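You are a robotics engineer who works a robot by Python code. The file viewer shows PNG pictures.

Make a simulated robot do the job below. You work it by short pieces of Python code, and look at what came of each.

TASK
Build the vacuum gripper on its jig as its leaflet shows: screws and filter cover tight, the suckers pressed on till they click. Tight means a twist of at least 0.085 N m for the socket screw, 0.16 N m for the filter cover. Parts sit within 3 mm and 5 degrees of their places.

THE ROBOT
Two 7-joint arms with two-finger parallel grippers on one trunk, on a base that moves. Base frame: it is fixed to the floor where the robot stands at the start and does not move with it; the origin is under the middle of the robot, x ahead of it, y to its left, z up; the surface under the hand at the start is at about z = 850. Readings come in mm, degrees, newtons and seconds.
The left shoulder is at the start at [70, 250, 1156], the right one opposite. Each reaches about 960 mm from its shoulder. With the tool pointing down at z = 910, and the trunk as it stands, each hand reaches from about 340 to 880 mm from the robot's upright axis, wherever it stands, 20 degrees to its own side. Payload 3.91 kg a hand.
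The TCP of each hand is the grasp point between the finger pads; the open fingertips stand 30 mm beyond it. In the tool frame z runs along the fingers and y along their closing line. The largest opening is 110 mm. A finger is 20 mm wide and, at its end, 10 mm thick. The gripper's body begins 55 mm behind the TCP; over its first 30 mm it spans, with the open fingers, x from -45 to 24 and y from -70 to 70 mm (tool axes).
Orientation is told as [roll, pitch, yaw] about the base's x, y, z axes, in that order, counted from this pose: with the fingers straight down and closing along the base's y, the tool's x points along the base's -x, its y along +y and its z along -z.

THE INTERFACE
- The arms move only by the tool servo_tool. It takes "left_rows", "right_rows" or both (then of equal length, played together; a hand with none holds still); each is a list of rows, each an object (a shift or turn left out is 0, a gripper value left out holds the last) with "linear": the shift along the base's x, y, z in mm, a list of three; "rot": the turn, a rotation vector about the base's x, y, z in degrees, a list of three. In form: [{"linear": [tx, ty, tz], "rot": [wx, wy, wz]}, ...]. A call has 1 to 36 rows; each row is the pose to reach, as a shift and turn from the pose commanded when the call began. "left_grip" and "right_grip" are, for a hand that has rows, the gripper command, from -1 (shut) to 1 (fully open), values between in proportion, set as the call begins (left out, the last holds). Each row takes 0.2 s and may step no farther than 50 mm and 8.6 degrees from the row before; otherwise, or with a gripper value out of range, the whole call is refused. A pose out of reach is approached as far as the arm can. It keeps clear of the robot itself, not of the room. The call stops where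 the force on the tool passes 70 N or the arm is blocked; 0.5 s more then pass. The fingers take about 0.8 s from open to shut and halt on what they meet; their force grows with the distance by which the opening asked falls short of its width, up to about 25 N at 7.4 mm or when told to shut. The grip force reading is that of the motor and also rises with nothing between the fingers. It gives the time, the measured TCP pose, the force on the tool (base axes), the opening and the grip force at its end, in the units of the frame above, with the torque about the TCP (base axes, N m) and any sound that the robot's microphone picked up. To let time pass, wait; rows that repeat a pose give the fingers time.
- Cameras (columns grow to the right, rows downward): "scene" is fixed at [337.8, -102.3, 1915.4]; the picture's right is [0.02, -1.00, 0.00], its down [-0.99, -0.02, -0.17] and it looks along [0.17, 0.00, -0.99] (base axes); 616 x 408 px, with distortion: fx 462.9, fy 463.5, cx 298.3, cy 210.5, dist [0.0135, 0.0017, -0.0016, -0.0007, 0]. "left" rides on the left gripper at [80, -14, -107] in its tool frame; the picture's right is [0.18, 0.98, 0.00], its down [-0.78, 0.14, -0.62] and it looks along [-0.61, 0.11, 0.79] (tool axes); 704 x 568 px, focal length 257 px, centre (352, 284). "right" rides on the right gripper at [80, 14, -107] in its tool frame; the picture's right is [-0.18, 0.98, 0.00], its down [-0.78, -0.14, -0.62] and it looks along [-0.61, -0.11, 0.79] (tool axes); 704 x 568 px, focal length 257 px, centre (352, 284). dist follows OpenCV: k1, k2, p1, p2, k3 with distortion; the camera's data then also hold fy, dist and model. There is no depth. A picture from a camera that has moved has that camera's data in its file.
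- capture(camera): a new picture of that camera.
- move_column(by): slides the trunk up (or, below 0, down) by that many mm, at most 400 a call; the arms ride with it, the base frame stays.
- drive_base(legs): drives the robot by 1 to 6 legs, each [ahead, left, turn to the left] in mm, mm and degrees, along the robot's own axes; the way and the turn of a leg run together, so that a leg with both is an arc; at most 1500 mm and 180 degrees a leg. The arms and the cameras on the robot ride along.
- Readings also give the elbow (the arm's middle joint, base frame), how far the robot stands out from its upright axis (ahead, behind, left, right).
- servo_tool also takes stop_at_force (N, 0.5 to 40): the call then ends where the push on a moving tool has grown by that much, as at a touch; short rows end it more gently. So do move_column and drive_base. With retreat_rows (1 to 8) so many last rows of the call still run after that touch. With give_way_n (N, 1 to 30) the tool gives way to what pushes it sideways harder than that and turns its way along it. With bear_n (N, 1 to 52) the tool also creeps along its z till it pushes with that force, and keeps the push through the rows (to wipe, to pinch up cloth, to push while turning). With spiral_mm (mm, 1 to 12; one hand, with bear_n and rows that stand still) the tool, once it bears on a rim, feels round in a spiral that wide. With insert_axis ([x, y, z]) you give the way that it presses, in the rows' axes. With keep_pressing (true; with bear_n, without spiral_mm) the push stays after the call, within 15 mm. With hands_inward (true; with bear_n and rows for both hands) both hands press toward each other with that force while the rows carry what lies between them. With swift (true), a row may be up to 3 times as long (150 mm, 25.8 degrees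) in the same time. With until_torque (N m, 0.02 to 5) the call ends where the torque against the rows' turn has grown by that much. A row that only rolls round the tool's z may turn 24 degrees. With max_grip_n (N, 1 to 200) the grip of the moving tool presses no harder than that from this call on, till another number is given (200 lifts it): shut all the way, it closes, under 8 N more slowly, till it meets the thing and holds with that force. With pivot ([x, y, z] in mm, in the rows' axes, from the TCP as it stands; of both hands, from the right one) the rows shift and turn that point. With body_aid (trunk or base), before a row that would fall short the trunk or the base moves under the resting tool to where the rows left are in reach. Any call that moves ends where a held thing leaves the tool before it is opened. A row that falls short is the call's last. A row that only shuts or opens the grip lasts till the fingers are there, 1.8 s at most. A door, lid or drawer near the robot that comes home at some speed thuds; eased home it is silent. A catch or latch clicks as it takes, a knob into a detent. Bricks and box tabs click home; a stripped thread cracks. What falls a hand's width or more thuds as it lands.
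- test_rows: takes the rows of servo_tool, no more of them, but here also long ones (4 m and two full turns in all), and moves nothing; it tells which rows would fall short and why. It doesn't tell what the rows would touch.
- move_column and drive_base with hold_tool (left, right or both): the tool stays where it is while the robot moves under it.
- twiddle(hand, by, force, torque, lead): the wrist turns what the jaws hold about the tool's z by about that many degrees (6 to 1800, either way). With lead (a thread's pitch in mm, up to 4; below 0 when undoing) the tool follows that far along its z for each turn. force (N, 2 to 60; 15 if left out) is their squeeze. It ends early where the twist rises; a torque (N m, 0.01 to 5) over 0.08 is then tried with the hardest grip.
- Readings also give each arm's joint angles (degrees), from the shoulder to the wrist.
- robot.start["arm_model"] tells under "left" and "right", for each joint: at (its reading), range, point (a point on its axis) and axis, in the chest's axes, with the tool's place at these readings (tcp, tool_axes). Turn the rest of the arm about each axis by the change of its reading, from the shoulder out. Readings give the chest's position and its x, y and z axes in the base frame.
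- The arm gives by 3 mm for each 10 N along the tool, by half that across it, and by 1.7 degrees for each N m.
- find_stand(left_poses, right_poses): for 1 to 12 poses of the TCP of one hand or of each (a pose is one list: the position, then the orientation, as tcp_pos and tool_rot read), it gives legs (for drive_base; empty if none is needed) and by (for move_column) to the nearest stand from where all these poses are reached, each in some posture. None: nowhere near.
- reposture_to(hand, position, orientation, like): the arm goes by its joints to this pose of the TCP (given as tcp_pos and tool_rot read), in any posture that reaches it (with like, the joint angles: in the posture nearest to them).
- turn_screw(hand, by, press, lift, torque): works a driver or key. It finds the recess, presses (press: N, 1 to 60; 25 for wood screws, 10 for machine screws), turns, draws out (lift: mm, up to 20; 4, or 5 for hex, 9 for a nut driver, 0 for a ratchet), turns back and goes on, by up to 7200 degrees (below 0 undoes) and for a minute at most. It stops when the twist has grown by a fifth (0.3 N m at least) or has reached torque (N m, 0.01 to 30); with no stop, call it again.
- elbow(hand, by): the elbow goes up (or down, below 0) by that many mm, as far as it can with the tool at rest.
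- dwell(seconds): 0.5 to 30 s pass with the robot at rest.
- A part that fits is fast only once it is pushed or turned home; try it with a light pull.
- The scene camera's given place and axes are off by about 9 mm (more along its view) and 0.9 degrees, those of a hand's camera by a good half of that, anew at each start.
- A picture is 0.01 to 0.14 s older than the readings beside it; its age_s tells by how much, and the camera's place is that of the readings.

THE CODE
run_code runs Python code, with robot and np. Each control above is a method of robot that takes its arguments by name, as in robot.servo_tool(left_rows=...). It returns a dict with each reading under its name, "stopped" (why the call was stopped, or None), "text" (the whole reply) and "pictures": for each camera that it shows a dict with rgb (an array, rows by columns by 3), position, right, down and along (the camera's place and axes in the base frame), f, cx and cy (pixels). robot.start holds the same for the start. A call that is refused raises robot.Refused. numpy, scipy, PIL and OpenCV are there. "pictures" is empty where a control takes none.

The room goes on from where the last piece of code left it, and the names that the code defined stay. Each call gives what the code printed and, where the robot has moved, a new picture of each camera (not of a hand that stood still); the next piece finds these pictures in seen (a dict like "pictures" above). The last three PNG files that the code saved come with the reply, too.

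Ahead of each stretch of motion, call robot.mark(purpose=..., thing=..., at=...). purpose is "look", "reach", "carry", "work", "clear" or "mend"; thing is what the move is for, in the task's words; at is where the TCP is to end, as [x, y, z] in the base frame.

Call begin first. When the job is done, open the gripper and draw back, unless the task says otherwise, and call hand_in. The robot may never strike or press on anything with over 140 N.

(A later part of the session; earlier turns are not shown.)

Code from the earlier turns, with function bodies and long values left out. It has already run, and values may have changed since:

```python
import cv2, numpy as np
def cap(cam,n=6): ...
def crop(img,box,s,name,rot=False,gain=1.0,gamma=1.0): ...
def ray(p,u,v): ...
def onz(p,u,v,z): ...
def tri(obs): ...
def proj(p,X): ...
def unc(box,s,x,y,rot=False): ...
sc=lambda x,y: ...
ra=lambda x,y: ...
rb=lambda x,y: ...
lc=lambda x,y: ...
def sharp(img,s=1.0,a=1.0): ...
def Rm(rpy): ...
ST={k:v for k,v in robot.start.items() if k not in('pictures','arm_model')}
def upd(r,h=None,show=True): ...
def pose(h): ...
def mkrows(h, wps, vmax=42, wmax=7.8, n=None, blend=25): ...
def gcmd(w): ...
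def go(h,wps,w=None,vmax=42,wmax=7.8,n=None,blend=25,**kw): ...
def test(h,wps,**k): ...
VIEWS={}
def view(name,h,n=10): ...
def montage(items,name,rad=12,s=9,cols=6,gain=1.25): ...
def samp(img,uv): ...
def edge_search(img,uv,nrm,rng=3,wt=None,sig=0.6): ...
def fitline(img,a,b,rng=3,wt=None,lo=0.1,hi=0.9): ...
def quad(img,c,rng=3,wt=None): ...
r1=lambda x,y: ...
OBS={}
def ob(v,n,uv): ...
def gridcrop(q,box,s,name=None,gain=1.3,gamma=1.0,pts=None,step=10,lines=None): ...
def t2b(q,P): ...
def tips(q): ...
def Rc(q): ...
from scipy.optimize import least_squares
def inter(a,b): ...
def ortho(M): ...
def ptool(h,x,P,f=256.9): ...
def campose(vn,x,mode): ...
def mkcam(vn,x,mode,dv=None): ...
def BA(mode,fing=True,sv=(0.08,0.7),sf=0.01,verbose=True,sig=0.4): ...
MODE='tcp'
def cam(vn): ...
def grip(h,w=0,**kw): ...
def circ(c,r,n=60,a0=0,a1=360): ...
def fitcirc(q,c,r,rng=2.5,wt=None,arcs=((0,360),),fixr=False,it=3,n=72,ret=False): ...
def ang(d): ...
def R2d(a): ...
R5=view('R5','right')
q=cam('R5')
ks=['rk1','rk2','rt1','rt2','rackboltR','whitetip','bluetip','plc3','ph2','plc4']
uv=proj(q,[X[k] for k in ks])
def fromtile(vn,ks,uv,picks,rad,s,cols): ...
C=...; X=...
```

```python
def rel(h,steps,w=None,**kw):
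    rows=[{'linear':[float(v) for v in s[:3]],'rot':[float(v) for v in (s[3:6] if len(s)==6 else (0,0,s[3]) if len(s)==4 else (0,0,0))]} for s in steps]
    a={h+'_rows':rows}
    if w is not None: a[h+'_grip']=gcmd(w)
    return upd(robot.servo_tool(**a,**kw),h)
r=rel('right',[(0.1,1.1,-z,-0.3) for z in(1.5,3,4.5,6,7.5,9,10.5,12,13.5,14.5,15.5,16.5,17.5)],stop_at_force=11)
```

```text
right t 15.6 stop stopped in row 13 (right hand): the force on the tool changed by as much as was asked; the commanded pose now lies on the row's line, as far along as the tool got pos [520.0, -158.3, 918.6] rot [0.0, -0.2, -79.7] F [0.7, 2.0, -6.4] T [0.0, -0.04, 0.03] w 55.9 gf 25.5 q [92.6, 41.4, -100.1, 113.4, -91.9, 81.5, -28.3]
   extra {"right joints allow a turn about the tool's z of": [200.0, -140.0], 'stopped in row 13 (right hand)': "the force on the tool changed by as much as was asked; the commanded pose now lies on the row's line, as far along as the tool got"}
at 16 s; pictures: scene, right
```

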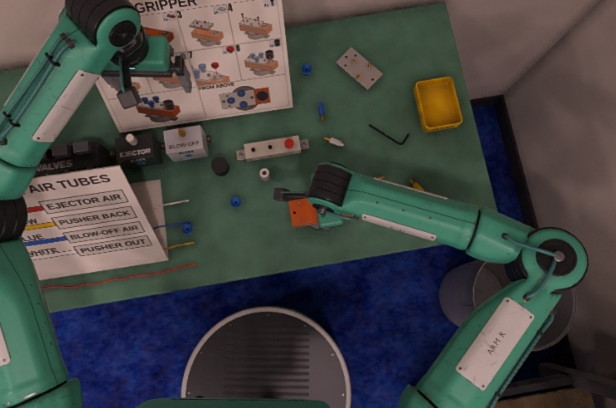

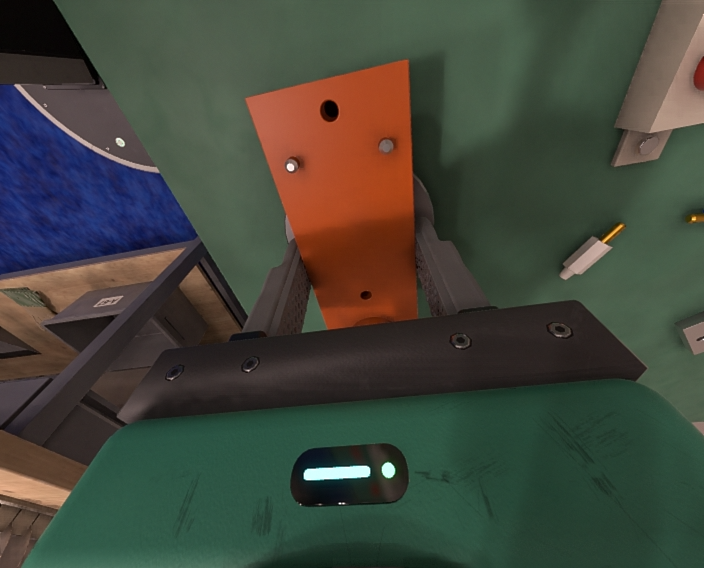

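```python
robot.mark(purpose='work',thing='gripper body',at=[520.5,-158.5,917])
r=rel('right',[(0.3,0,-1.5),(0.3,0,-3),(0.3,0,-3.5)])
R6=view('R6','right');q=cam('R6');print((R6['position']-R6['tcp'])@Rm(R6['rpy']))
gridcrop(q,(240,40,460,340),4,'b.png',lines=[proj(q,circ([522.3,-159.3,877.7],44))],step=20)
```

```text
right t 16.3 stop None pos [519.9, -158.2, 918.6] rot [0.1, -0.1, -79.7] F [1.7, 1.7, 0.6] T [0.06, 0.14, -0.01] w 55.9 gf 25.2 q [92.5, 41.3, -100.1, 113.2, -92.0, 81.5, -28.5]
   extra {"right joints allow a turn about the tool's z of": [200.0, -140.0]}
[  81.07   14.45 -107.72]
at 16 s; pictures: scene, b.png
```

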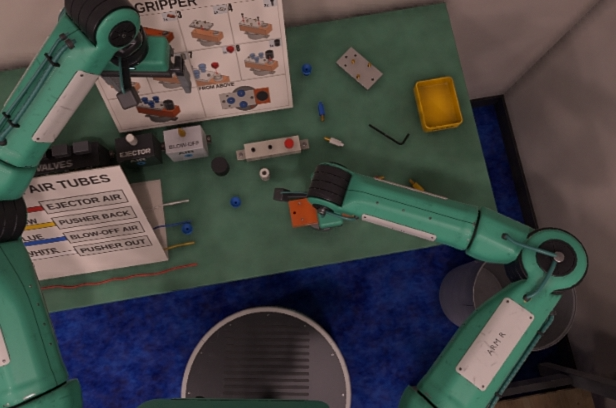

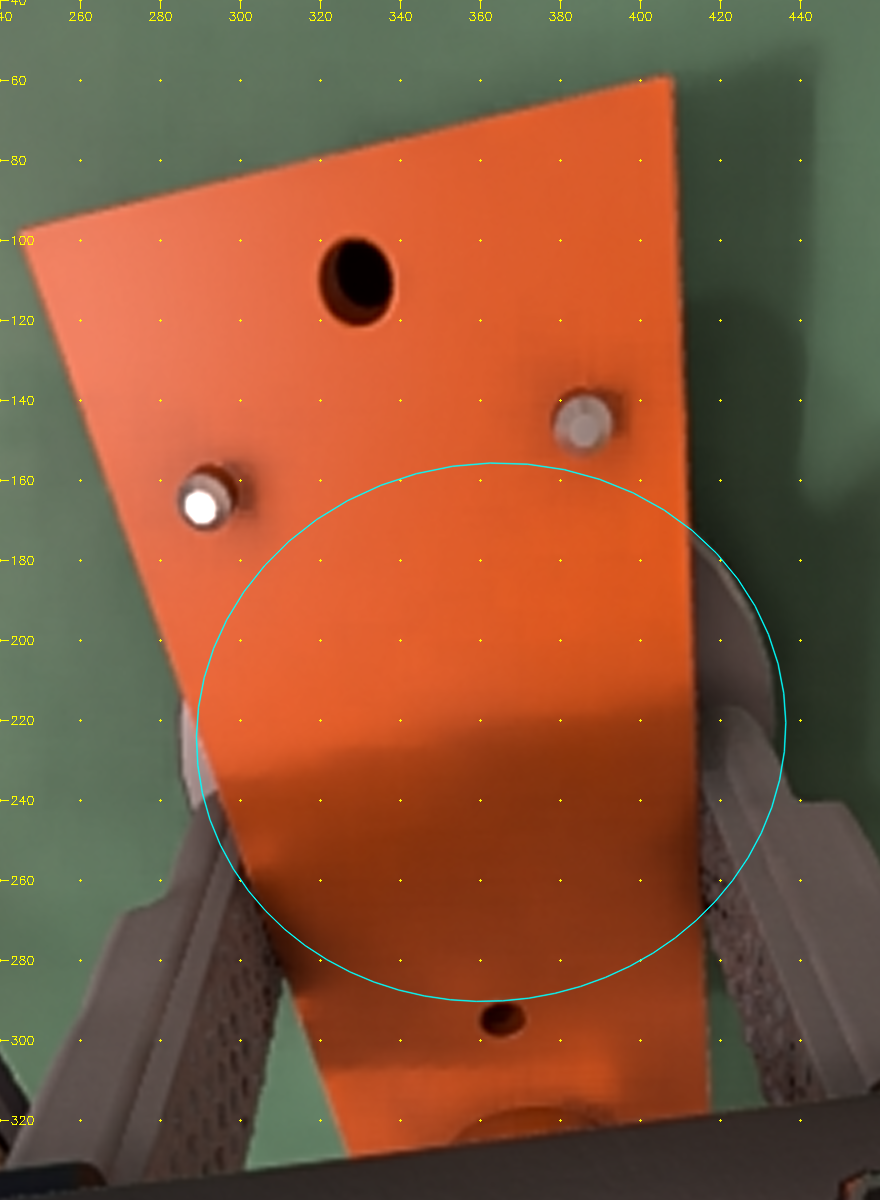

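```python
CAL=C
Pc=np.array([X[f'plc{i}'] for i in(1,2,3,4)]);pc=Pc.mean(0);ph=ang(Pc[2]+Pc[3]-Pc[0]-Pc[1]);print(Pc,pc,ph,np.linalg.norm(Pc[0]-Pc[1]),np.linalg.norm(Pc[1]-Pc[2]))
u=np.array([np.cos(np.radians(ph)),np.sin(np.radians(ph)),0])
for off in(0,15,30):
    g=pc+off*u
    wp=[([522,-158,975],[0,0,-79.7]),([g[0],g[1],950],[0,0,ph]),([g[0],g[1],881],[0,0,ph])]
    test('right',wp)
print(robot.find_stand(right_poses=[[pc[0],pc[1],881,0,0,ph],[pc[0],pc[1],950,0,0,ph],[510,-95,945,0,0,-79]])['text'])
print(ST['chest position'])
```

```text
[[ 935.09 -227.54  859.1 ]
 [ 895.07 -189.41  858.78]
 [ 824.31 -267.77  857.69]
 [ 864.88 -304.87  858.59]] [ 879.84 -247.4   858.54] -132.15834939074213 55.274214203982574 105.58042093254902
right hand would fall short: row 11, 12, 13, 14 (row 11: the arm is stretched; short by 25.0 mm and 4.0 degrees; no clear posture reaches the last pose from here; it does with the base 100.0 mm ahead and 0.0 to the left; with body_aid the robot looks for a place from which the rows are in reach)
right hand would fall short: row 11, 12, 13, 14 (row 11: joint 4 at its end (1 is at the shoulder); short by 16.0 mm and 2.0 degrees; no clear posture reaches the last pose from here; it does with the base 100.0 mm ahead and 0.0 to the left; it does with the tool turned by [1.0, -30.0, 0.0] degrees about the base axes; with body_aid the robot looks for a place from which the rows are in reach)
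right hand would fall short: row 11, 12, 13, 14 (row 11: the arm is stretched; short by 6.0 mm and 1.0 degrees; no clear posture reaches the last pose from here; it does with the base 100.0 mm ahead and 0.0 to the left; it does with the tool turned by [1.0, -30.0, 0.0] degrees about the base axes; with body_aid the robot looks for a place from which the rows are in reach)
legs: [[225.0, -75.0, 0.0]]
by: 0.0
[4.7, 0.7, 1156.5]
at 16 s; pictures: scene
```

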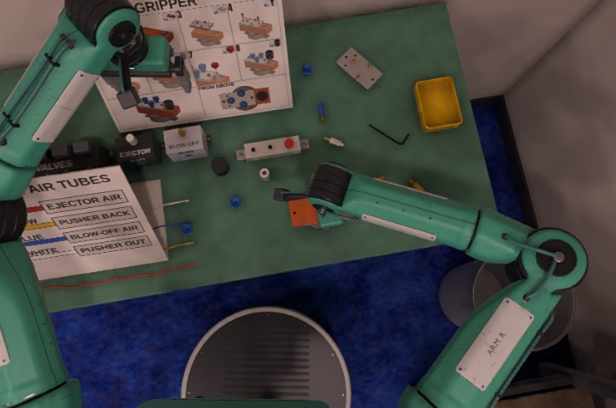

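```python
robot.mark(purpose='clear',thing='gripper body',at=[521,-158,985])
r=rel('right',[(0,0,0),(0,0,2),(0,0,12),(0,0,35),(0,0,58),(0,0,68)],w=78)
R7=view('R7','right')
robot.mark(purpose='reach',thing='sucker plate',at=[873,-255,881])
r=upd(robot.drive_base(legs=[[75,0,0]]));print(r['robot x, y, heading'],r['chest position'])
R8=view('R8','right');L1=view('L1','left');S2=view('S2','scene')
crop(R7['f32'],(170,0,540,340),3.5,'a.png',False,1.2)
```

```text
right t 19.1 stop None pos [520.1, -159.1, 984.2] rot [0.0, 0.0, -79.7] F [0.2, -0.6, -0.2] T [0.02, 0.01, 0.01] w 77.9 gf 0.1 q [97.4, 42.0, -95.8, 114.0, -85.6, 87.0, -28.8]
   extra {"right joints allow a turn about the tool's z of": [200.0, -140.0]}
left t 20.3 stop None pos [763.2, 156.9, 1173.9] rot [0.2, -0.1, 0.0] F [-0.7, 0.0, 0.9] T [-0.01, -0.01, 0.01] w 109.9 gf 0.1 q [96.8, 23.0, -68.0, 69.6, 87.1, -115.1, 47.1]
right t 20.3 stop None pos [591.1, -159.3, 986.4] rot [0.3, -0.1, -79.6] F [0.4, -0.3, -0.1] T [0.0, 0.01, 0.01] w 77.9 gf 0.0 q [97.4, 42.1, -95.8, 114.2, -85.6, 87.0, -28.6]
[76.2, 0.2, -0.1] [78.2, -0.2, 1156.1]
at 20 s; pictures: scene, right, left, a.png
```

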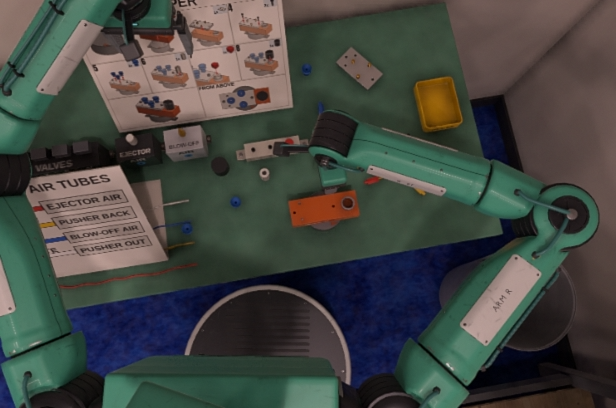

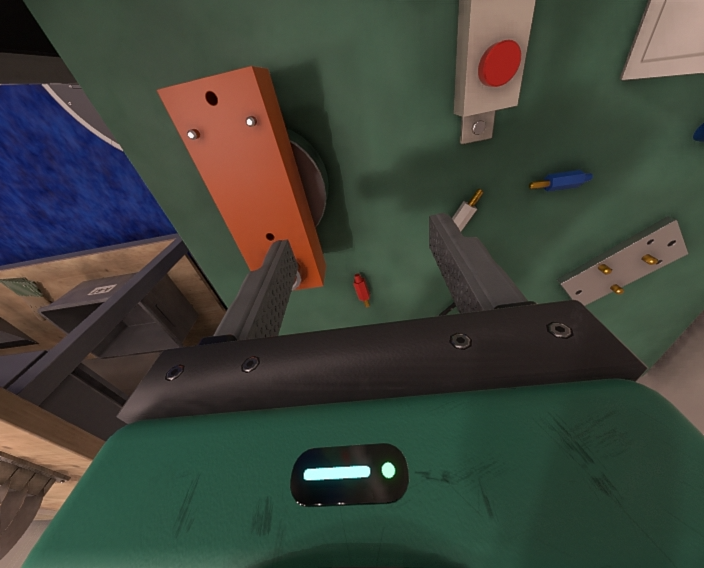

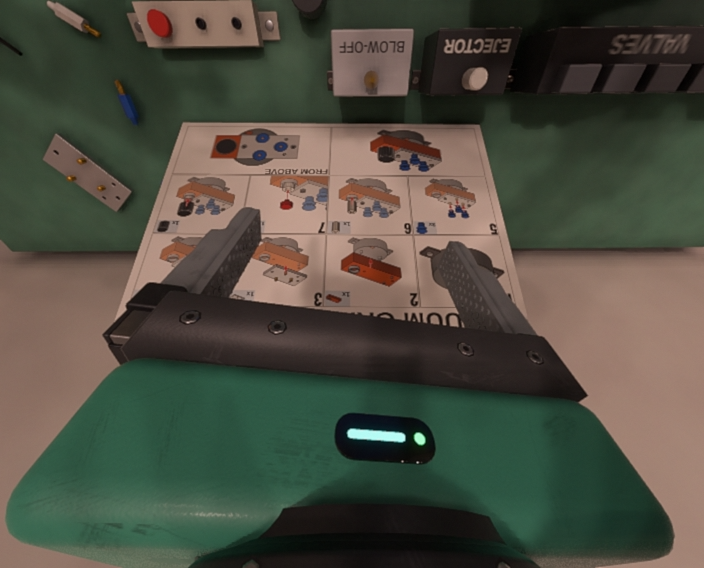

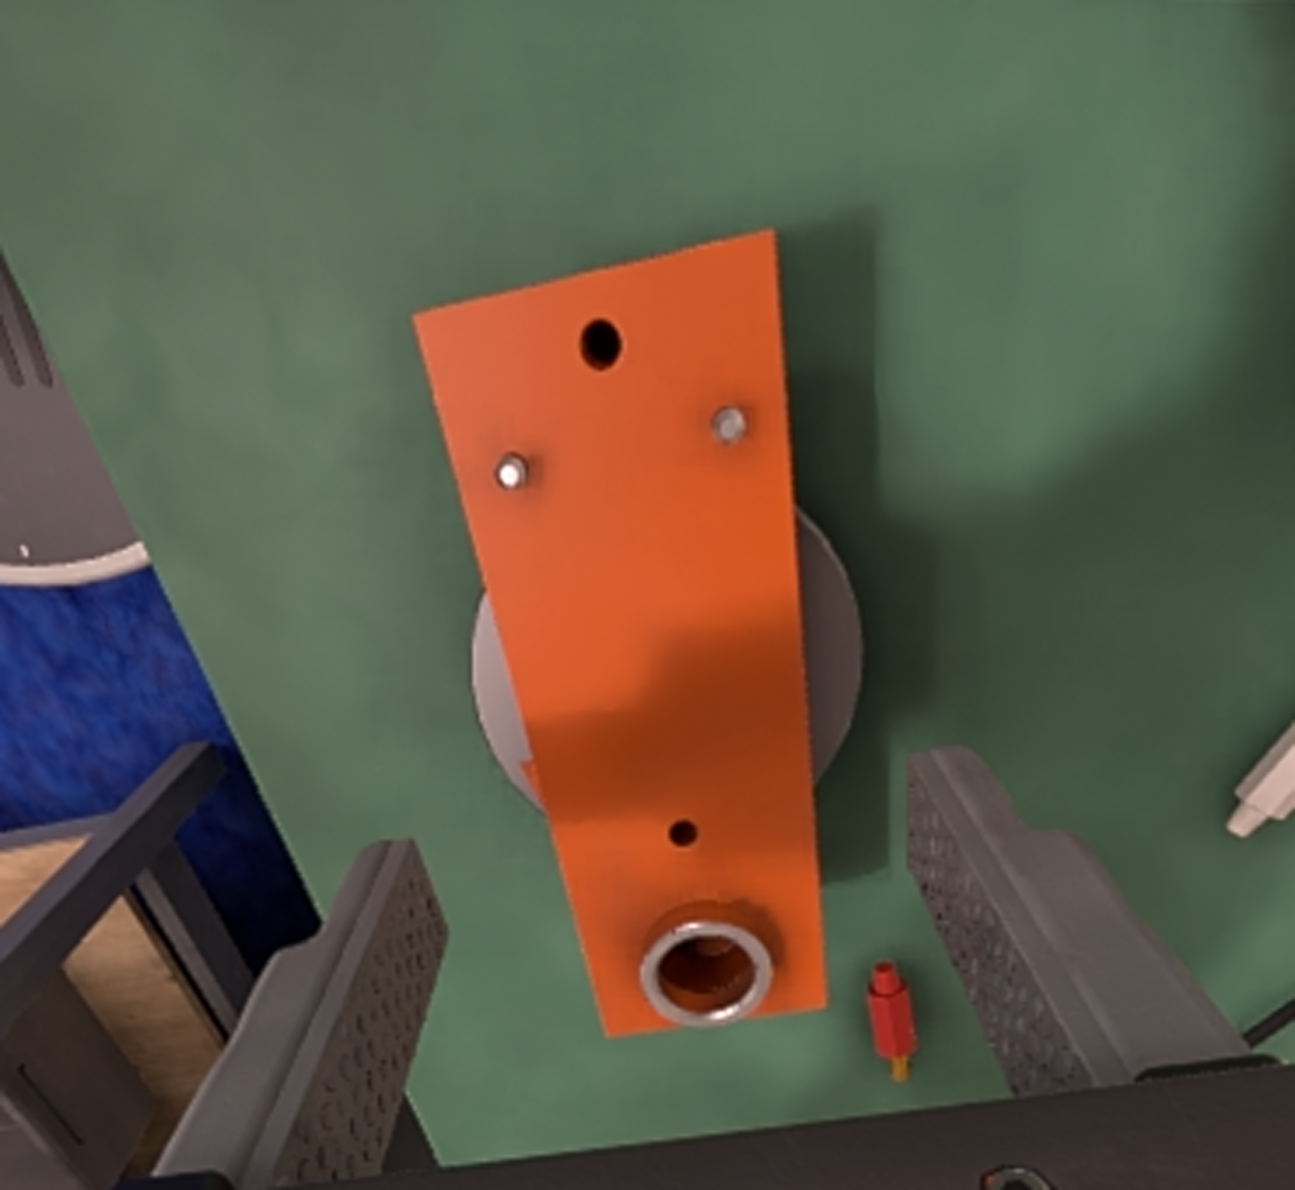

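```python
crop(sharp(L1['f32'],1,1.0),(110,115,530,335),3.6,'a.png',True,1.25)
q=cam('R7');r7=lambda x,y:unc((170,0,540,340),3.5,x,y)
c=quad(q['f32'],[r7(775,229),r7(413,317),r7(608,1037),r7(827,1005)],2,)
for i in range(4): ob('R7',f'B{i}',c[i])
q8=cam('R8')
for vn,n,uv in(('R7','H1',r7(601,344)),('R7','H2',r7(683,833)),('R8','H1',(211,98)),('R8','H2',(269.5,236))):
    qq=cam(vn);cc,rr,e=fitcirc(qq,onz(qq,*uv,908),3.2,wt=[1,0,0]);print(vn,n,cc,rr,e);ob(vn,n,proj(qq,cc)[0])
for z in(907,908,909):
    Bc=np.array([onz(q,*p,z) for p in c]);print(z,Bc.mean(0),[round(np.linalg.norm(Bc[i]-Bc[i-1]),2) for i in range(4)],ang(Bc[2]+Bc[3]-Bc[0]-Bc[1]))
ob('R7','D1',r7(731,425));ob('R7','D2',r7(509,473))
gridcrop(R8,(150,55,340,300),5,'b.png',gain=1.1)
gridcrop(R7,(330,220,420,305),12,'c.png',gain=1.3)
```

```text
R7 H1 [509.95 -94.31 908.  ] 3.11 0.04
R7 H2 [ 525.73 -181.06  908.  ] 2.96 0.03
R8 H1 [507.89 -94.65 908.  ] 3.24 0.02
R8 H2 [ 523.51 -181.43  908.  ] 2.99 0.02
907 [ 522.03 -160.63  907.  ] [np.float64(153.16), np.float64(56.94), np.float64(153.07), np.float64(57.29)] -79.67846133907406
908 [ 522.   -160.21  908.  ] [np.float64(152.3), np.float64(56.62), np.float64(152.2), np.float64(56.97)] -79.67846133907406
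909 [ 521.97 -159.79  909.  ] [np.float64(151.43), np.float64(56.3), np.float64(151.34), np.float64(56.64)] -79.67846133907405
at 20 s; pictures: a.png, b.png, c.png
```

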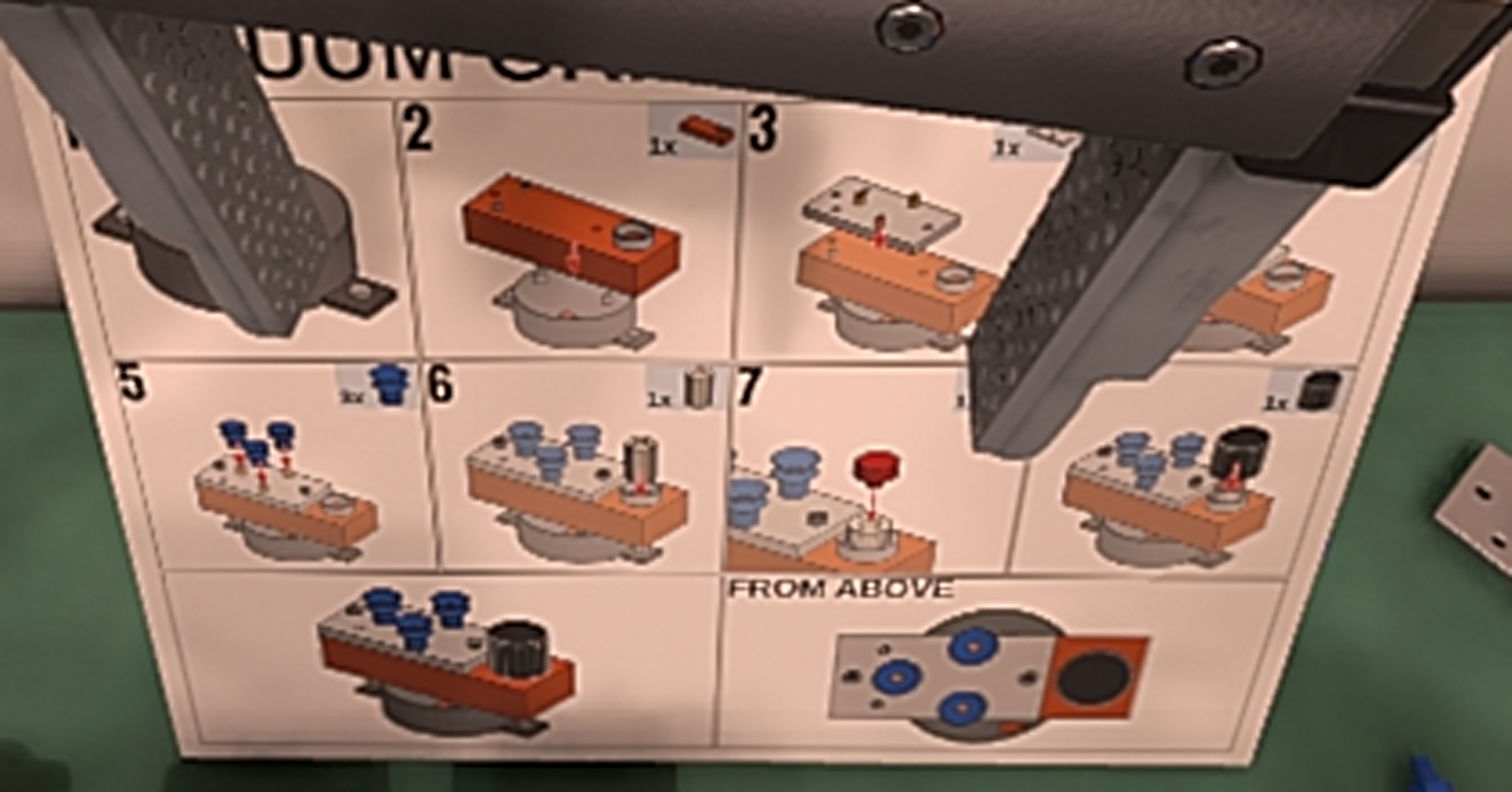

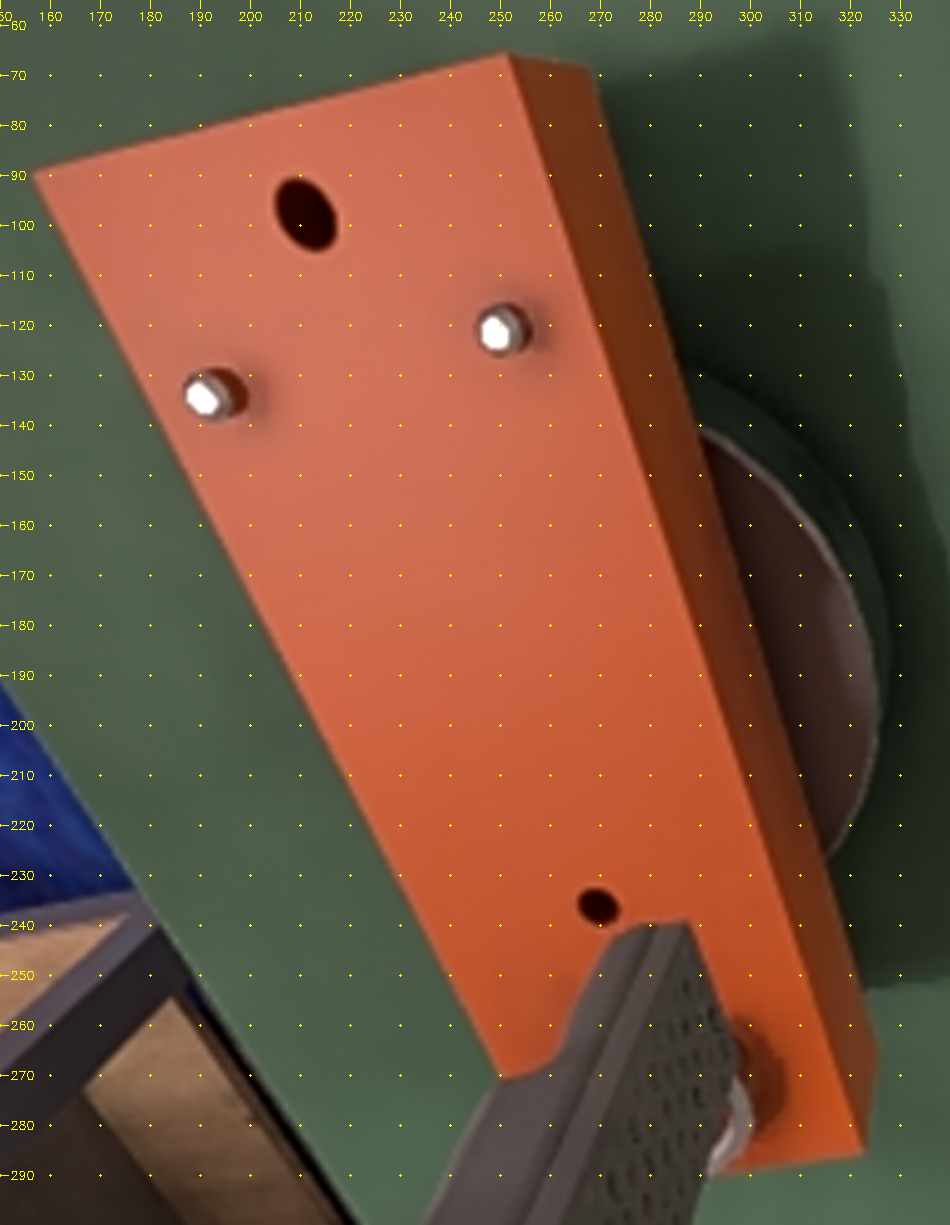

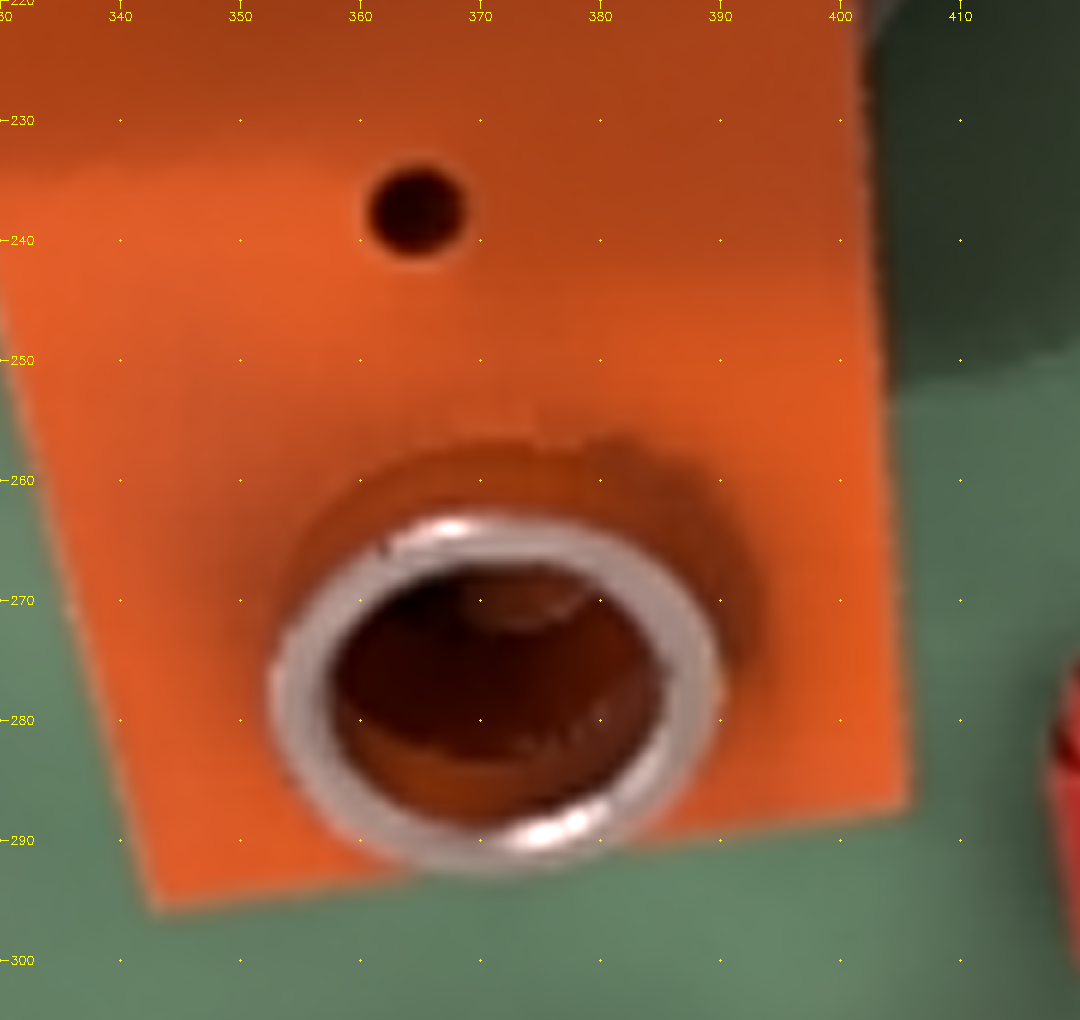

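```python
for n,xy in dict(B0=(251.5,65.5),B1=(156,89.6),B3=(323,286),D1=(249,121.3),D2=(190.3,134.7)).items(): ob('R8',n,xy)
g=pc+8*u
robot.mark(purpose='reach',thing='sucker plate',at=[g[0],g[1],882])
wp=[([g[0]-25,g[1]+8,945],[0,0,ph+3]),([g[0]-2,g[1],912],[0,0,ph])]
test('right',wp+[([g[0],g[1],881],None)])
r=go('right',wp)
R9=view('R9','right');q=cam('R9')
gridcrop(q,(220,80,480,340),4,'b.png',lines=[proj(q,Pc[[0,1,2,3,0]])],step=20)
```

```text
every row is in reach
right t 22.6 stop None pos [875.7, -254.3, 909.7] rot [-0.5, -0.1, -132.4] F [-0.7, 1.1, 0.0] T [-0.01, 0.04, 0.01] w 77.9 gf 0.1 q [88.3, 21.7, -96.6, 44.6, -85.7, 83.9, -24.8]
   extra {"right joints allow a turn about the tool's z of": [200.0, -140.0]}
at 23 s; pictures: scene, right, left, b.png
```

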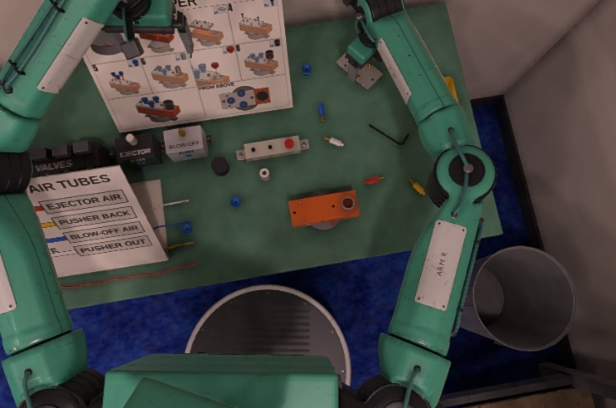

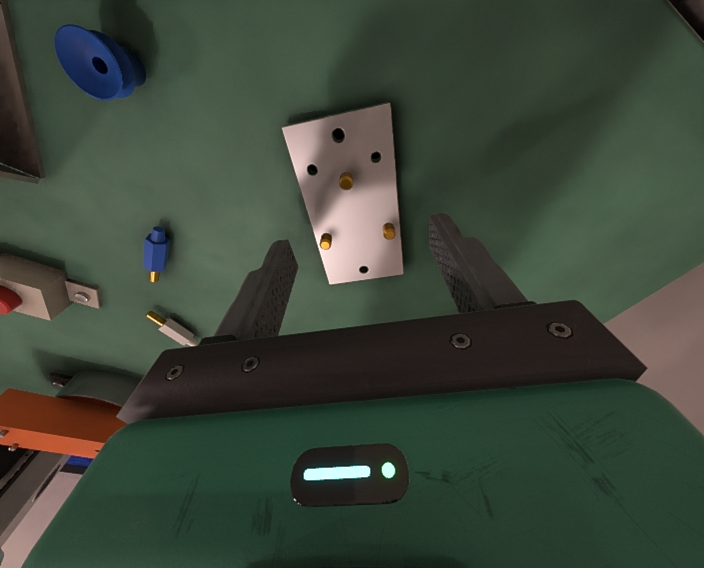

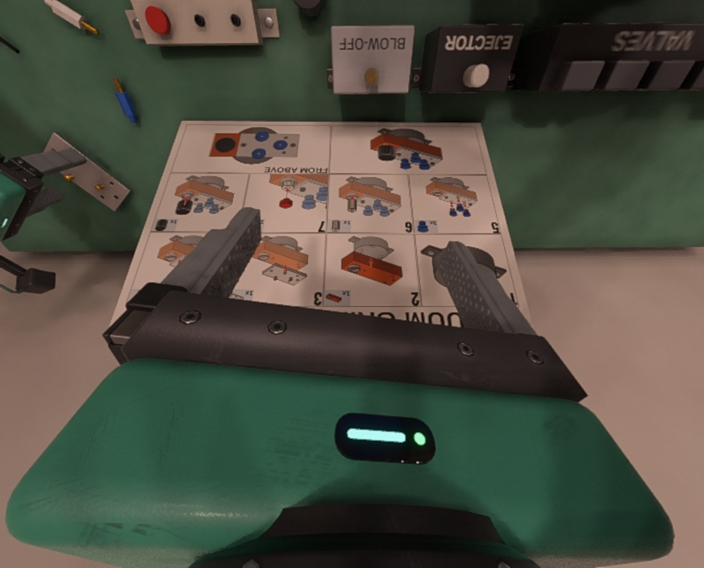

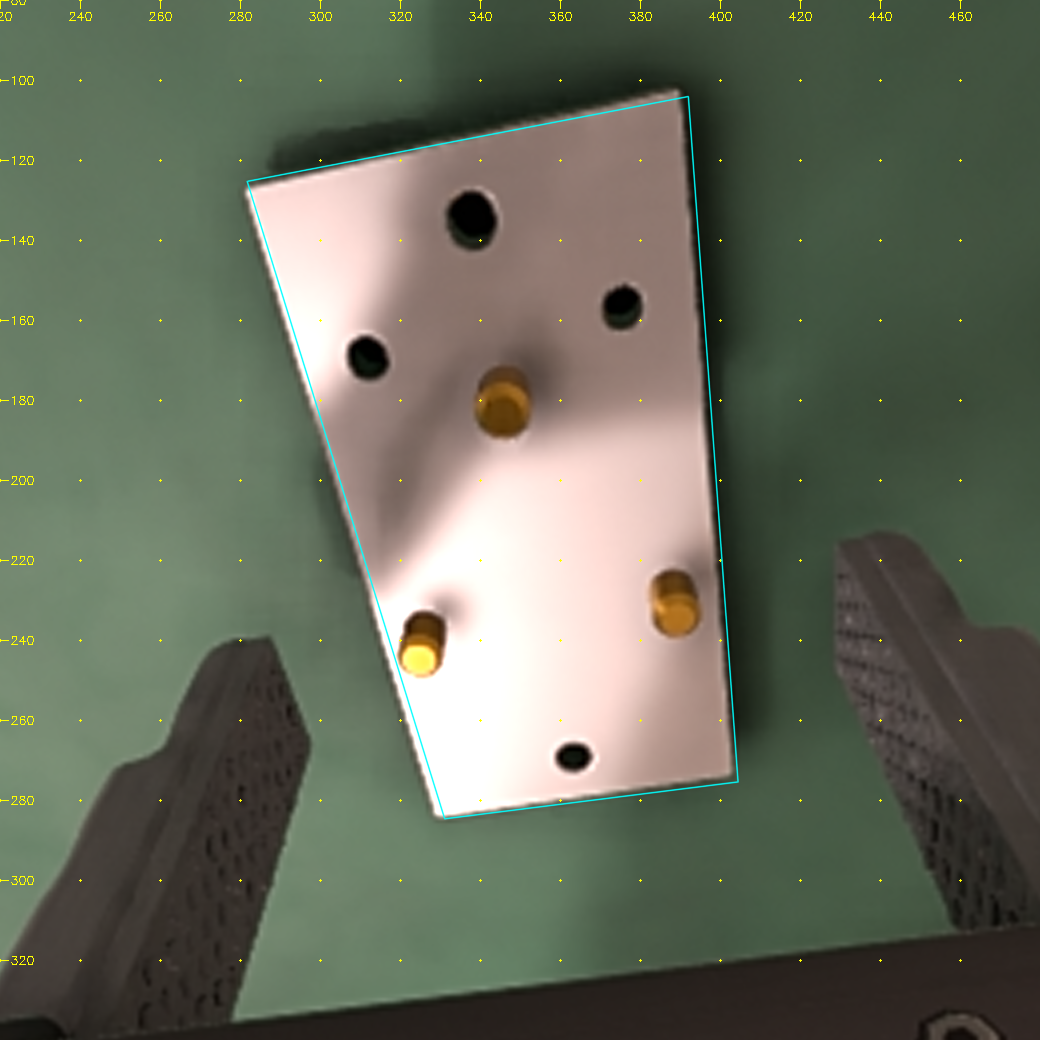

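```python
q=cam('R9')
c=quad(q['f32'],[(390,102),(281,127),(329,284.5),(403,273.5)],2)
for i in range(4): ob('R9',f'plc{i+1}',c[i])
for n,uv,rr in(('ph1',(338,135),3.3),('ph2',(363.3,269),3.3),('pd1',(375.3,156.7),3),('pd2',(312,169.3),3)):
    cc,r_,e=fitcirc(q,onz(q,*uv,858.5),rr,wt=[1,1,1]);print(n,cc,r_,e);ob('R9',n,proj(q,cc)[0])
for n,xy in dict(n1=(345.6,183.9),n2=(389,234.7),n3=(324.6,244.9)).items(): ob('R9',n,xy)
q4=cam('R4');P=onz(q4,585.6,295.7,858)
for t in(5,6,7,8): print(t,proj(q4,P-[0,0,t]))
ks=['rk1','rk2','rt1','rt2','rackboltR','plc1','plc2','plc3','ph2']
tiles=[];UV={}
for vn in('R8','L1'):
    UV[vn]=proj(cam(vn),[X[k] for k in ks]);tiles+=[(vn,k,*p) for k,p in zip(ks,UV[vn])]
UV['R9']=proj(q,[X[k] for k in ks[:5]]);tiles+=[('R9',k,*p) for k,p in zip(ks,UV['R9'])]
montage(tiles,'a.png',10,10,6,1.4)
gridcrop(R8,(550,210,700,315),9,'b.png')
gridcrop(R9,(40,10,170,115),9,'c.png',gain=1.8)
```

```text
ph1 [ 908.53 -214.49  858.5 ] 3.23 0.06
ph2 [ 850.78 -277.77  858.5 ] 3.12 0.03
pd1 [ 912.44 -236.56  858.5 ] 2.69 0.04
pd2 [ 886.13 -212.62  858.5 ] 2.84 0.04
5 [[582.12 292.49]]
6 [[581.44 291.85]]
7 [[580.76 291.23]]
8 [[580.08 290.6 ]]
at 23 s; pictures: a.png, b.png, c.png
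```

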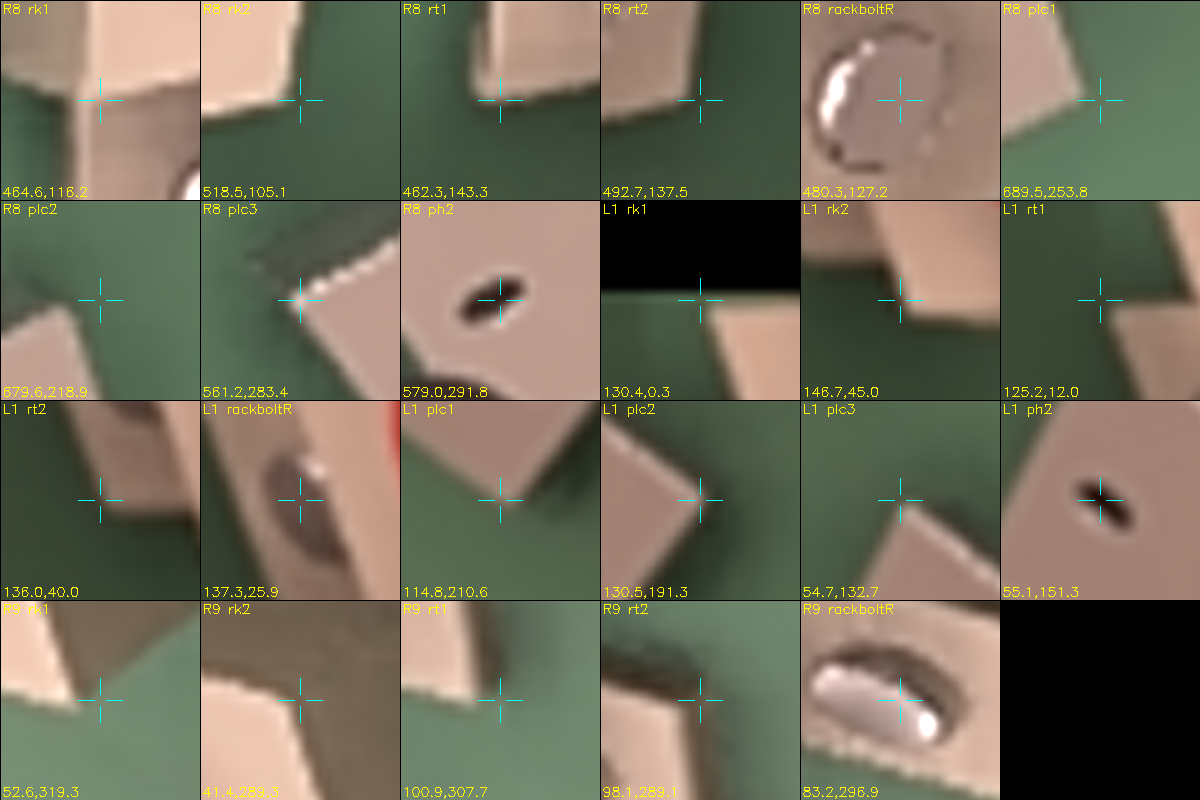

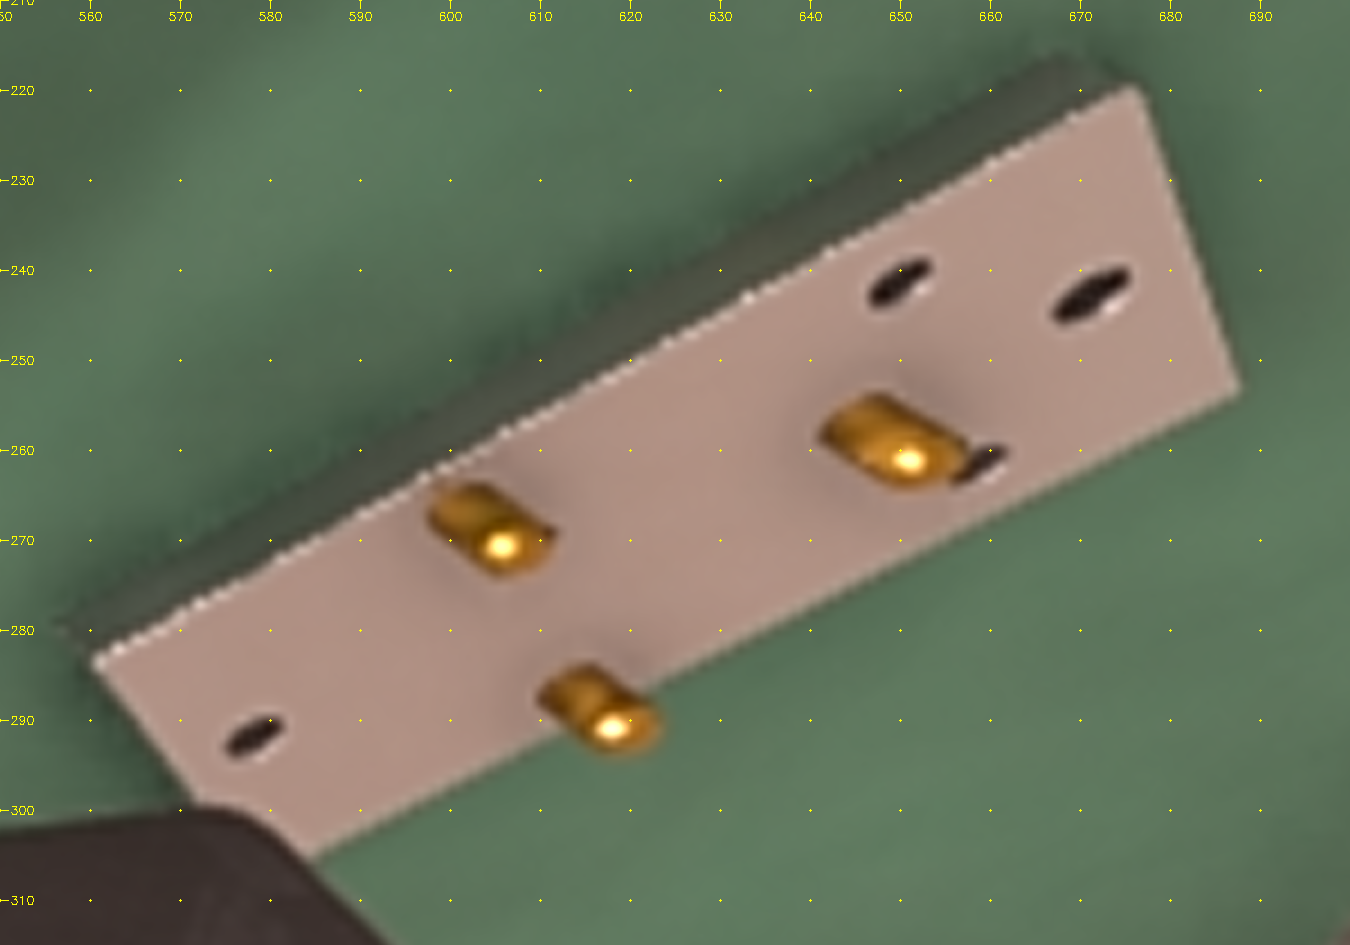

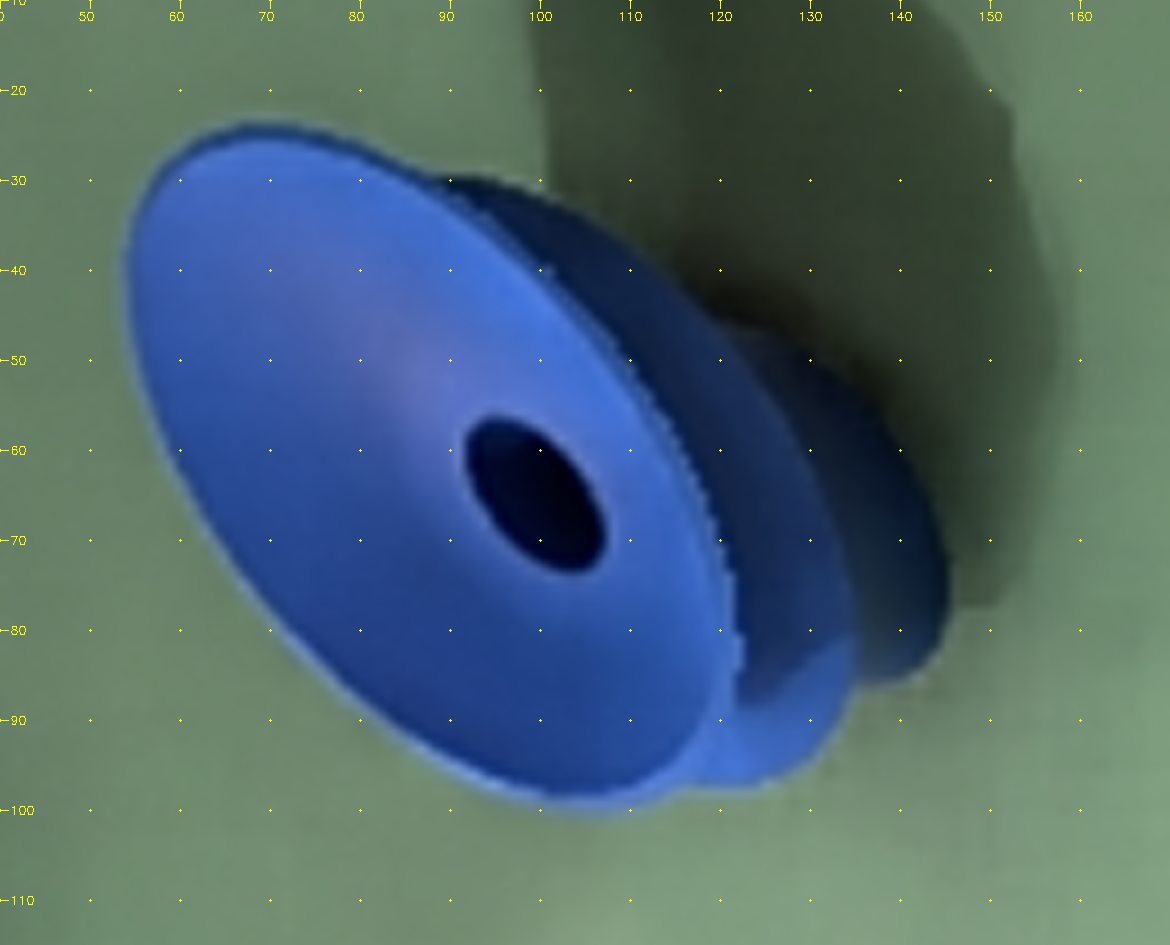

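```python
def picktiles(tiles,picks,rad,s,cols):
    W=2*rad*s
    for x,y in picks:
        i=int(y//W)*cols+int(x//W);vn,k,u_,v_=tiles[i]
        ob(vn,k,np.array([u_,v_])+(np.array([x%W,y%W])-(W/2-.5))/s)
picktiles(tiles,[(87,101),(287,100),(487,100),(686,105),(1085,94),(68,304),(292,299),(492,300),(912,318),(1111,308),(109,513),(509,507),(704,498),(905,502),(1105,505),(76,709),(285,700),(477,707),(680,707)],10,10,6)
for n,xy in dict(ph1=(671.3,242.7),pd2=(649.9,241.3),n1=(652.7,261.6),n3=(607.2,271.7),n2=(619.6,291.5)).items(): ob('R8',n,xy)
for mode in('cam','tcp'):
    C,DV,X=BA(mode,True,sv=(0.12,1.2))
CAL=C
def camd(vn): return mkcam(vn,CAL[VIEWS[vn]['cam']],MODE,DV.get(vn))
for k in['plc1','plc2','plc3','plc4','ph1','ph2','pd2','n1','n2','n3','B0','B1','B3','H1','H2','D1','D2','jig','rt1','rk1','screw1','screw2','red','filter','cover','keytip']: print(k,X[k])
q=cam('R9')
for z in(856,857,858):
    P={k:onz(q,*OBS[('R9',k)],z+(X['n1'][2]-X['ph1'][2] if k[0]=='n' else 0)) for k in['plc1','plc2','plc3','plc4','ph1','ph2','pd1','pd2','n1','n2','n3']}
    hd=ang(P['ph2']-P['ph1']);m=(P['ph1']+P['ph2'])/2
    print(z,m,hd,{k:((v-m)[:2]@R2d(hd)).round(2).tolist() for k,v in P.items()})
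```

```text
mode cam fing True cost 106.0 dof 225
   right [-0.22 -0.23  0.07 -8.22 -4.75  7.11  0.  ] +- [0.17 0.12 0.1  0.42 0.38 0.37 0.01]
   left [-0.32 -0.31  0.12 -7.29 -0.5   1.27  0.  ] +- [0.19 0.14 0.11 0.55 0.49 0.48 0.01]
   scene [ 0.26 -0.06  0.5  -0.71 -4.81  0.71 -0.  ] +- [0.23 0.27 0.1  4.13 5.28 2.72 0.01]
   {'L0': [-0.03, -0.01, -0.05, 0.25, -0.71, -0.7], 'L1': [0.01, -0.0, 0.05, -0.41, 0.25, 0.29], 'R0': [-0.03, -0.11, -0.01, 1.64, 0.08, 0.13], 'R1': [-0.02, -0.01, -0.05, -1.21, -1.21, 0.2], 'R2': [0.03, -0.0, 0.1, -0.67, -0.56, 0.62], 'R4': [0.01, 0.02, 0.07, 0.06, 0.16, 0.15], 'R5': [0.08, 0.08, -0.02, 0.49, 0.48, -0.38], 'R7': [0.0, -0.0, -0.02, 0.02, -0.34, -0.61], 'R8': [0.0, -0.0, -0.02, 0.54, 1.05, 0.99], 'R9': [-0.04, -0.05, 0.0, -0.69, 0.91, -0.7]}
   big {}
mode tcp fing True cost 101.1 dof 225
   right [-0.17 -0.23  0.01 -8.34 -4.74  7.05  0.  ] +- [0.17 0.12 0.1  0.42 0.38 0.37 0.01]
   left [-0.33 -0.29  0.1  -7.28 -0.56  1.3   0.  ] +- [0.19 0.14 0.11 0.55 0.49 0.48 0.01]
   scene [ 0.11 -0.02  0.44  1.69 -4.93  1.98  0.  ] +- [0.23 0.27 0.1  4.14 5.28 2.72 0.01]
   {'L0': [-0.02, -0.03, -0.03, 0.7, -0.34, -0.56], 'L1': [-0.0, 0.02, 0.04, -0.59, -0.35, 0.19], 'R0': [-0.05, -0.05, -0.03, 0.6, -0.36, 0.16], 'R1': [0.03, -0.03, -0.02, 0.05, 0.05, 1.1], 'R2': [0.03, -0.01, 0.11, -1.09, 0.21, -0.32], 'R4': [0.0, 0.04, 0.08, -0.93, 0.31, -0.24], 'R5': [0.07, 0.05, -0.0, 0.04, 1.14, -0.27], 'R7': [0.0, -0.0, -0.02, 0.0, -0.2, -0.15], 'R8': [0.01, 0.04, -0.01, 0.53, 0.21, -0.44], 'R9': [-0.05, -0.05, -0.0, 0.65, -0.55, 0.48]}
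   big {}
plc1 [ 935.93 -227.27  856.71]
plc2 [ 894.39 -189.81  856.95]
plc3 [ 823.82 -267.26  856.87]
plc4 [ 865.19 -304.84  857.06]
ph1 [ 908.98 -215.12  856.94]
ph2 [ 850.55 -279.35  857.03]
pd2 [ 886.27 -213.28  856.92]
n1 [ 893.94 -231.62  866.04]
n2 [ 885.58 -271.14  866.25]
n3 [ 855.12 -243.63  866.11]
B0 [535.84 -80.43 912.21]
B1 [481.25 -90.36 911.26]
B3 [ 562.51 -226.55  911.92]
H1 [510.17 -94.12 911.77]
H2 [ 525.55 -178.82  911.77]
D1 [ 530.61 -104.21  918.45]
D2 [ 495.22 -110.78  917.9 ]
jig [ 521.78 -158.64  878.1 ]
rt1 [ 676.14 -126.69  851.71]
rk1 [ 666.35 -106.54  869.84]
screw1 [663.93   5.   874.  ]
screw2 [671.37 -34.08 874.82]
red [679.54 -78.74 878.23]
filter [606.99 -22.8  881.72]
cover [624.19  81.08 879.99]
keytip [ 737.78 -270.79  850.  ]
856 [ 878.9 -246.7  856. ] -132.37810551923528 {'plc1': [-52.83, 28.11], 'plc2': [-52.28, -27.95], 'plc3': [52.73, -27.8], 'plc4': [52.58, 28.23], 'ph1': [-43.46, -0.0], 'ph2': [43.46, 0.0], 'pd1': [-29.56, 18.08], 'pd2': [-29.53, -18.1], 'n1': [-21.1, -0.0], 'n2': [13.93, 20.54], 'n3': [13.95, -20.72]}
857 [ 879.25 -246.45  857.  ] -132.37810551923533 {'plc1': [-52.48, 27.93], 'plc2': [-51.94, -27.77], 'plc3': [52.38, -27.62], 'plc4': [52.23, 28.04], 'ph1': [-43.18, -0.0], 'ph2': [43.18, 0.0], 'pd1': [-29.36, 17.96], 'pd2': [-29.33, -17.99], 'n1': [-20.98, 0.0], 'n2': [13.8, 20.4], 'n3': [13.83, -20.57]}
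858 [ 879.59 -246.2   858.  ] -132.37810551923528 {'plc1': [-52.14, 27.74], 'plc2': [-51.6, -27.58], 'plc3': [52.04, -27.44], 'plc4': [51.89, 27.86], 'ph1': [-42.89, 0.0], 'ph2': [42.89, -0.0], 'pd1': [-29.17, 17.84], 'pd2': [-29.14, -17.87], 'n1': [-20.86, 0.01], 'n2': [13.68, 20.26], 'n3': [13.71, -20.42]}
at 23 s; pictures: none, as the robot has not moved
```

```python
r=go('right',[([873.6,-252.5,892],[0,0,-132.4]),([873.6,-252.5,880.3],[0,0,-132.4])],w=68,vmax=8,stop_at_force=5)
R10=view('R10','right');q=cam('R10')
PM={'ph1':(-43.5,0,3.3),'ph2':(43.5,0,3.3),'pd1':(-29.55,18.05,2.8),'pd2':(-29.55,-18.05,2.8)}
def plate_in(q,m,hd,z,keys=PM):
    o={}
    for k in keys:
        x,y,rr=PM[k];c0=np.r_[np.array(m[:2])+R2d(hd)@[x,y],z];cc,r_,e=fitcirc(q,c0,rr,4,wt=[1,1,1]);o[k]=proj(q,cc)[0];print('   ',k,cc,r_,e)
    def f(x): return np.concatenate([proj(q,np.r_[x[:2]+R2d(x[3])@PM[k][:2],x[2]])[0]-o[k] for k in o])
    s=least_squares(f,[m[0],m[1],z,hd]);print('plate',s.x,'res',s.fun);return s.x,o
px,_=plate_in(q,[879,-246.6],-132.4,856.3)
print((px[:3]-q['tcp'])@Rm(q['rpy']))
```

```text
right t 24.3 stop None pos [874.0, -251.5, 880.9] rot [0.1, 0.1, -132.4] F [0.0, -1.3, 0.4] T [0.01, 0.05, 0.04] w 67.7 gf 0.1 q [86.1, 21.5, -97.1, 44.8, -86.7, 81.1, -24.3]
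   extra {"right joints allow a turn about the tool's z of": [200.0, -140.0]}
    ph1 [ 907.83 -214.58  856.3 ] 3.36 0.05
    ph2 [ 848.81 -279.51  856.3 ] 3.24 0.05
    pd1 [ 911.88 -237.28  856.3 ] 2.88 0.03
    pd2 [ 884.85 -212.77  856.3 ] 2.97 0.03
plate [ 878.77 -246.69  857.43 -132.27] res [ 0.03  0.01  0.04  0.05 -0.08  0.02  0.02 -0.08]
[ 6.73  0.24 23.48]
at 24 s; pictures: scene, right
```

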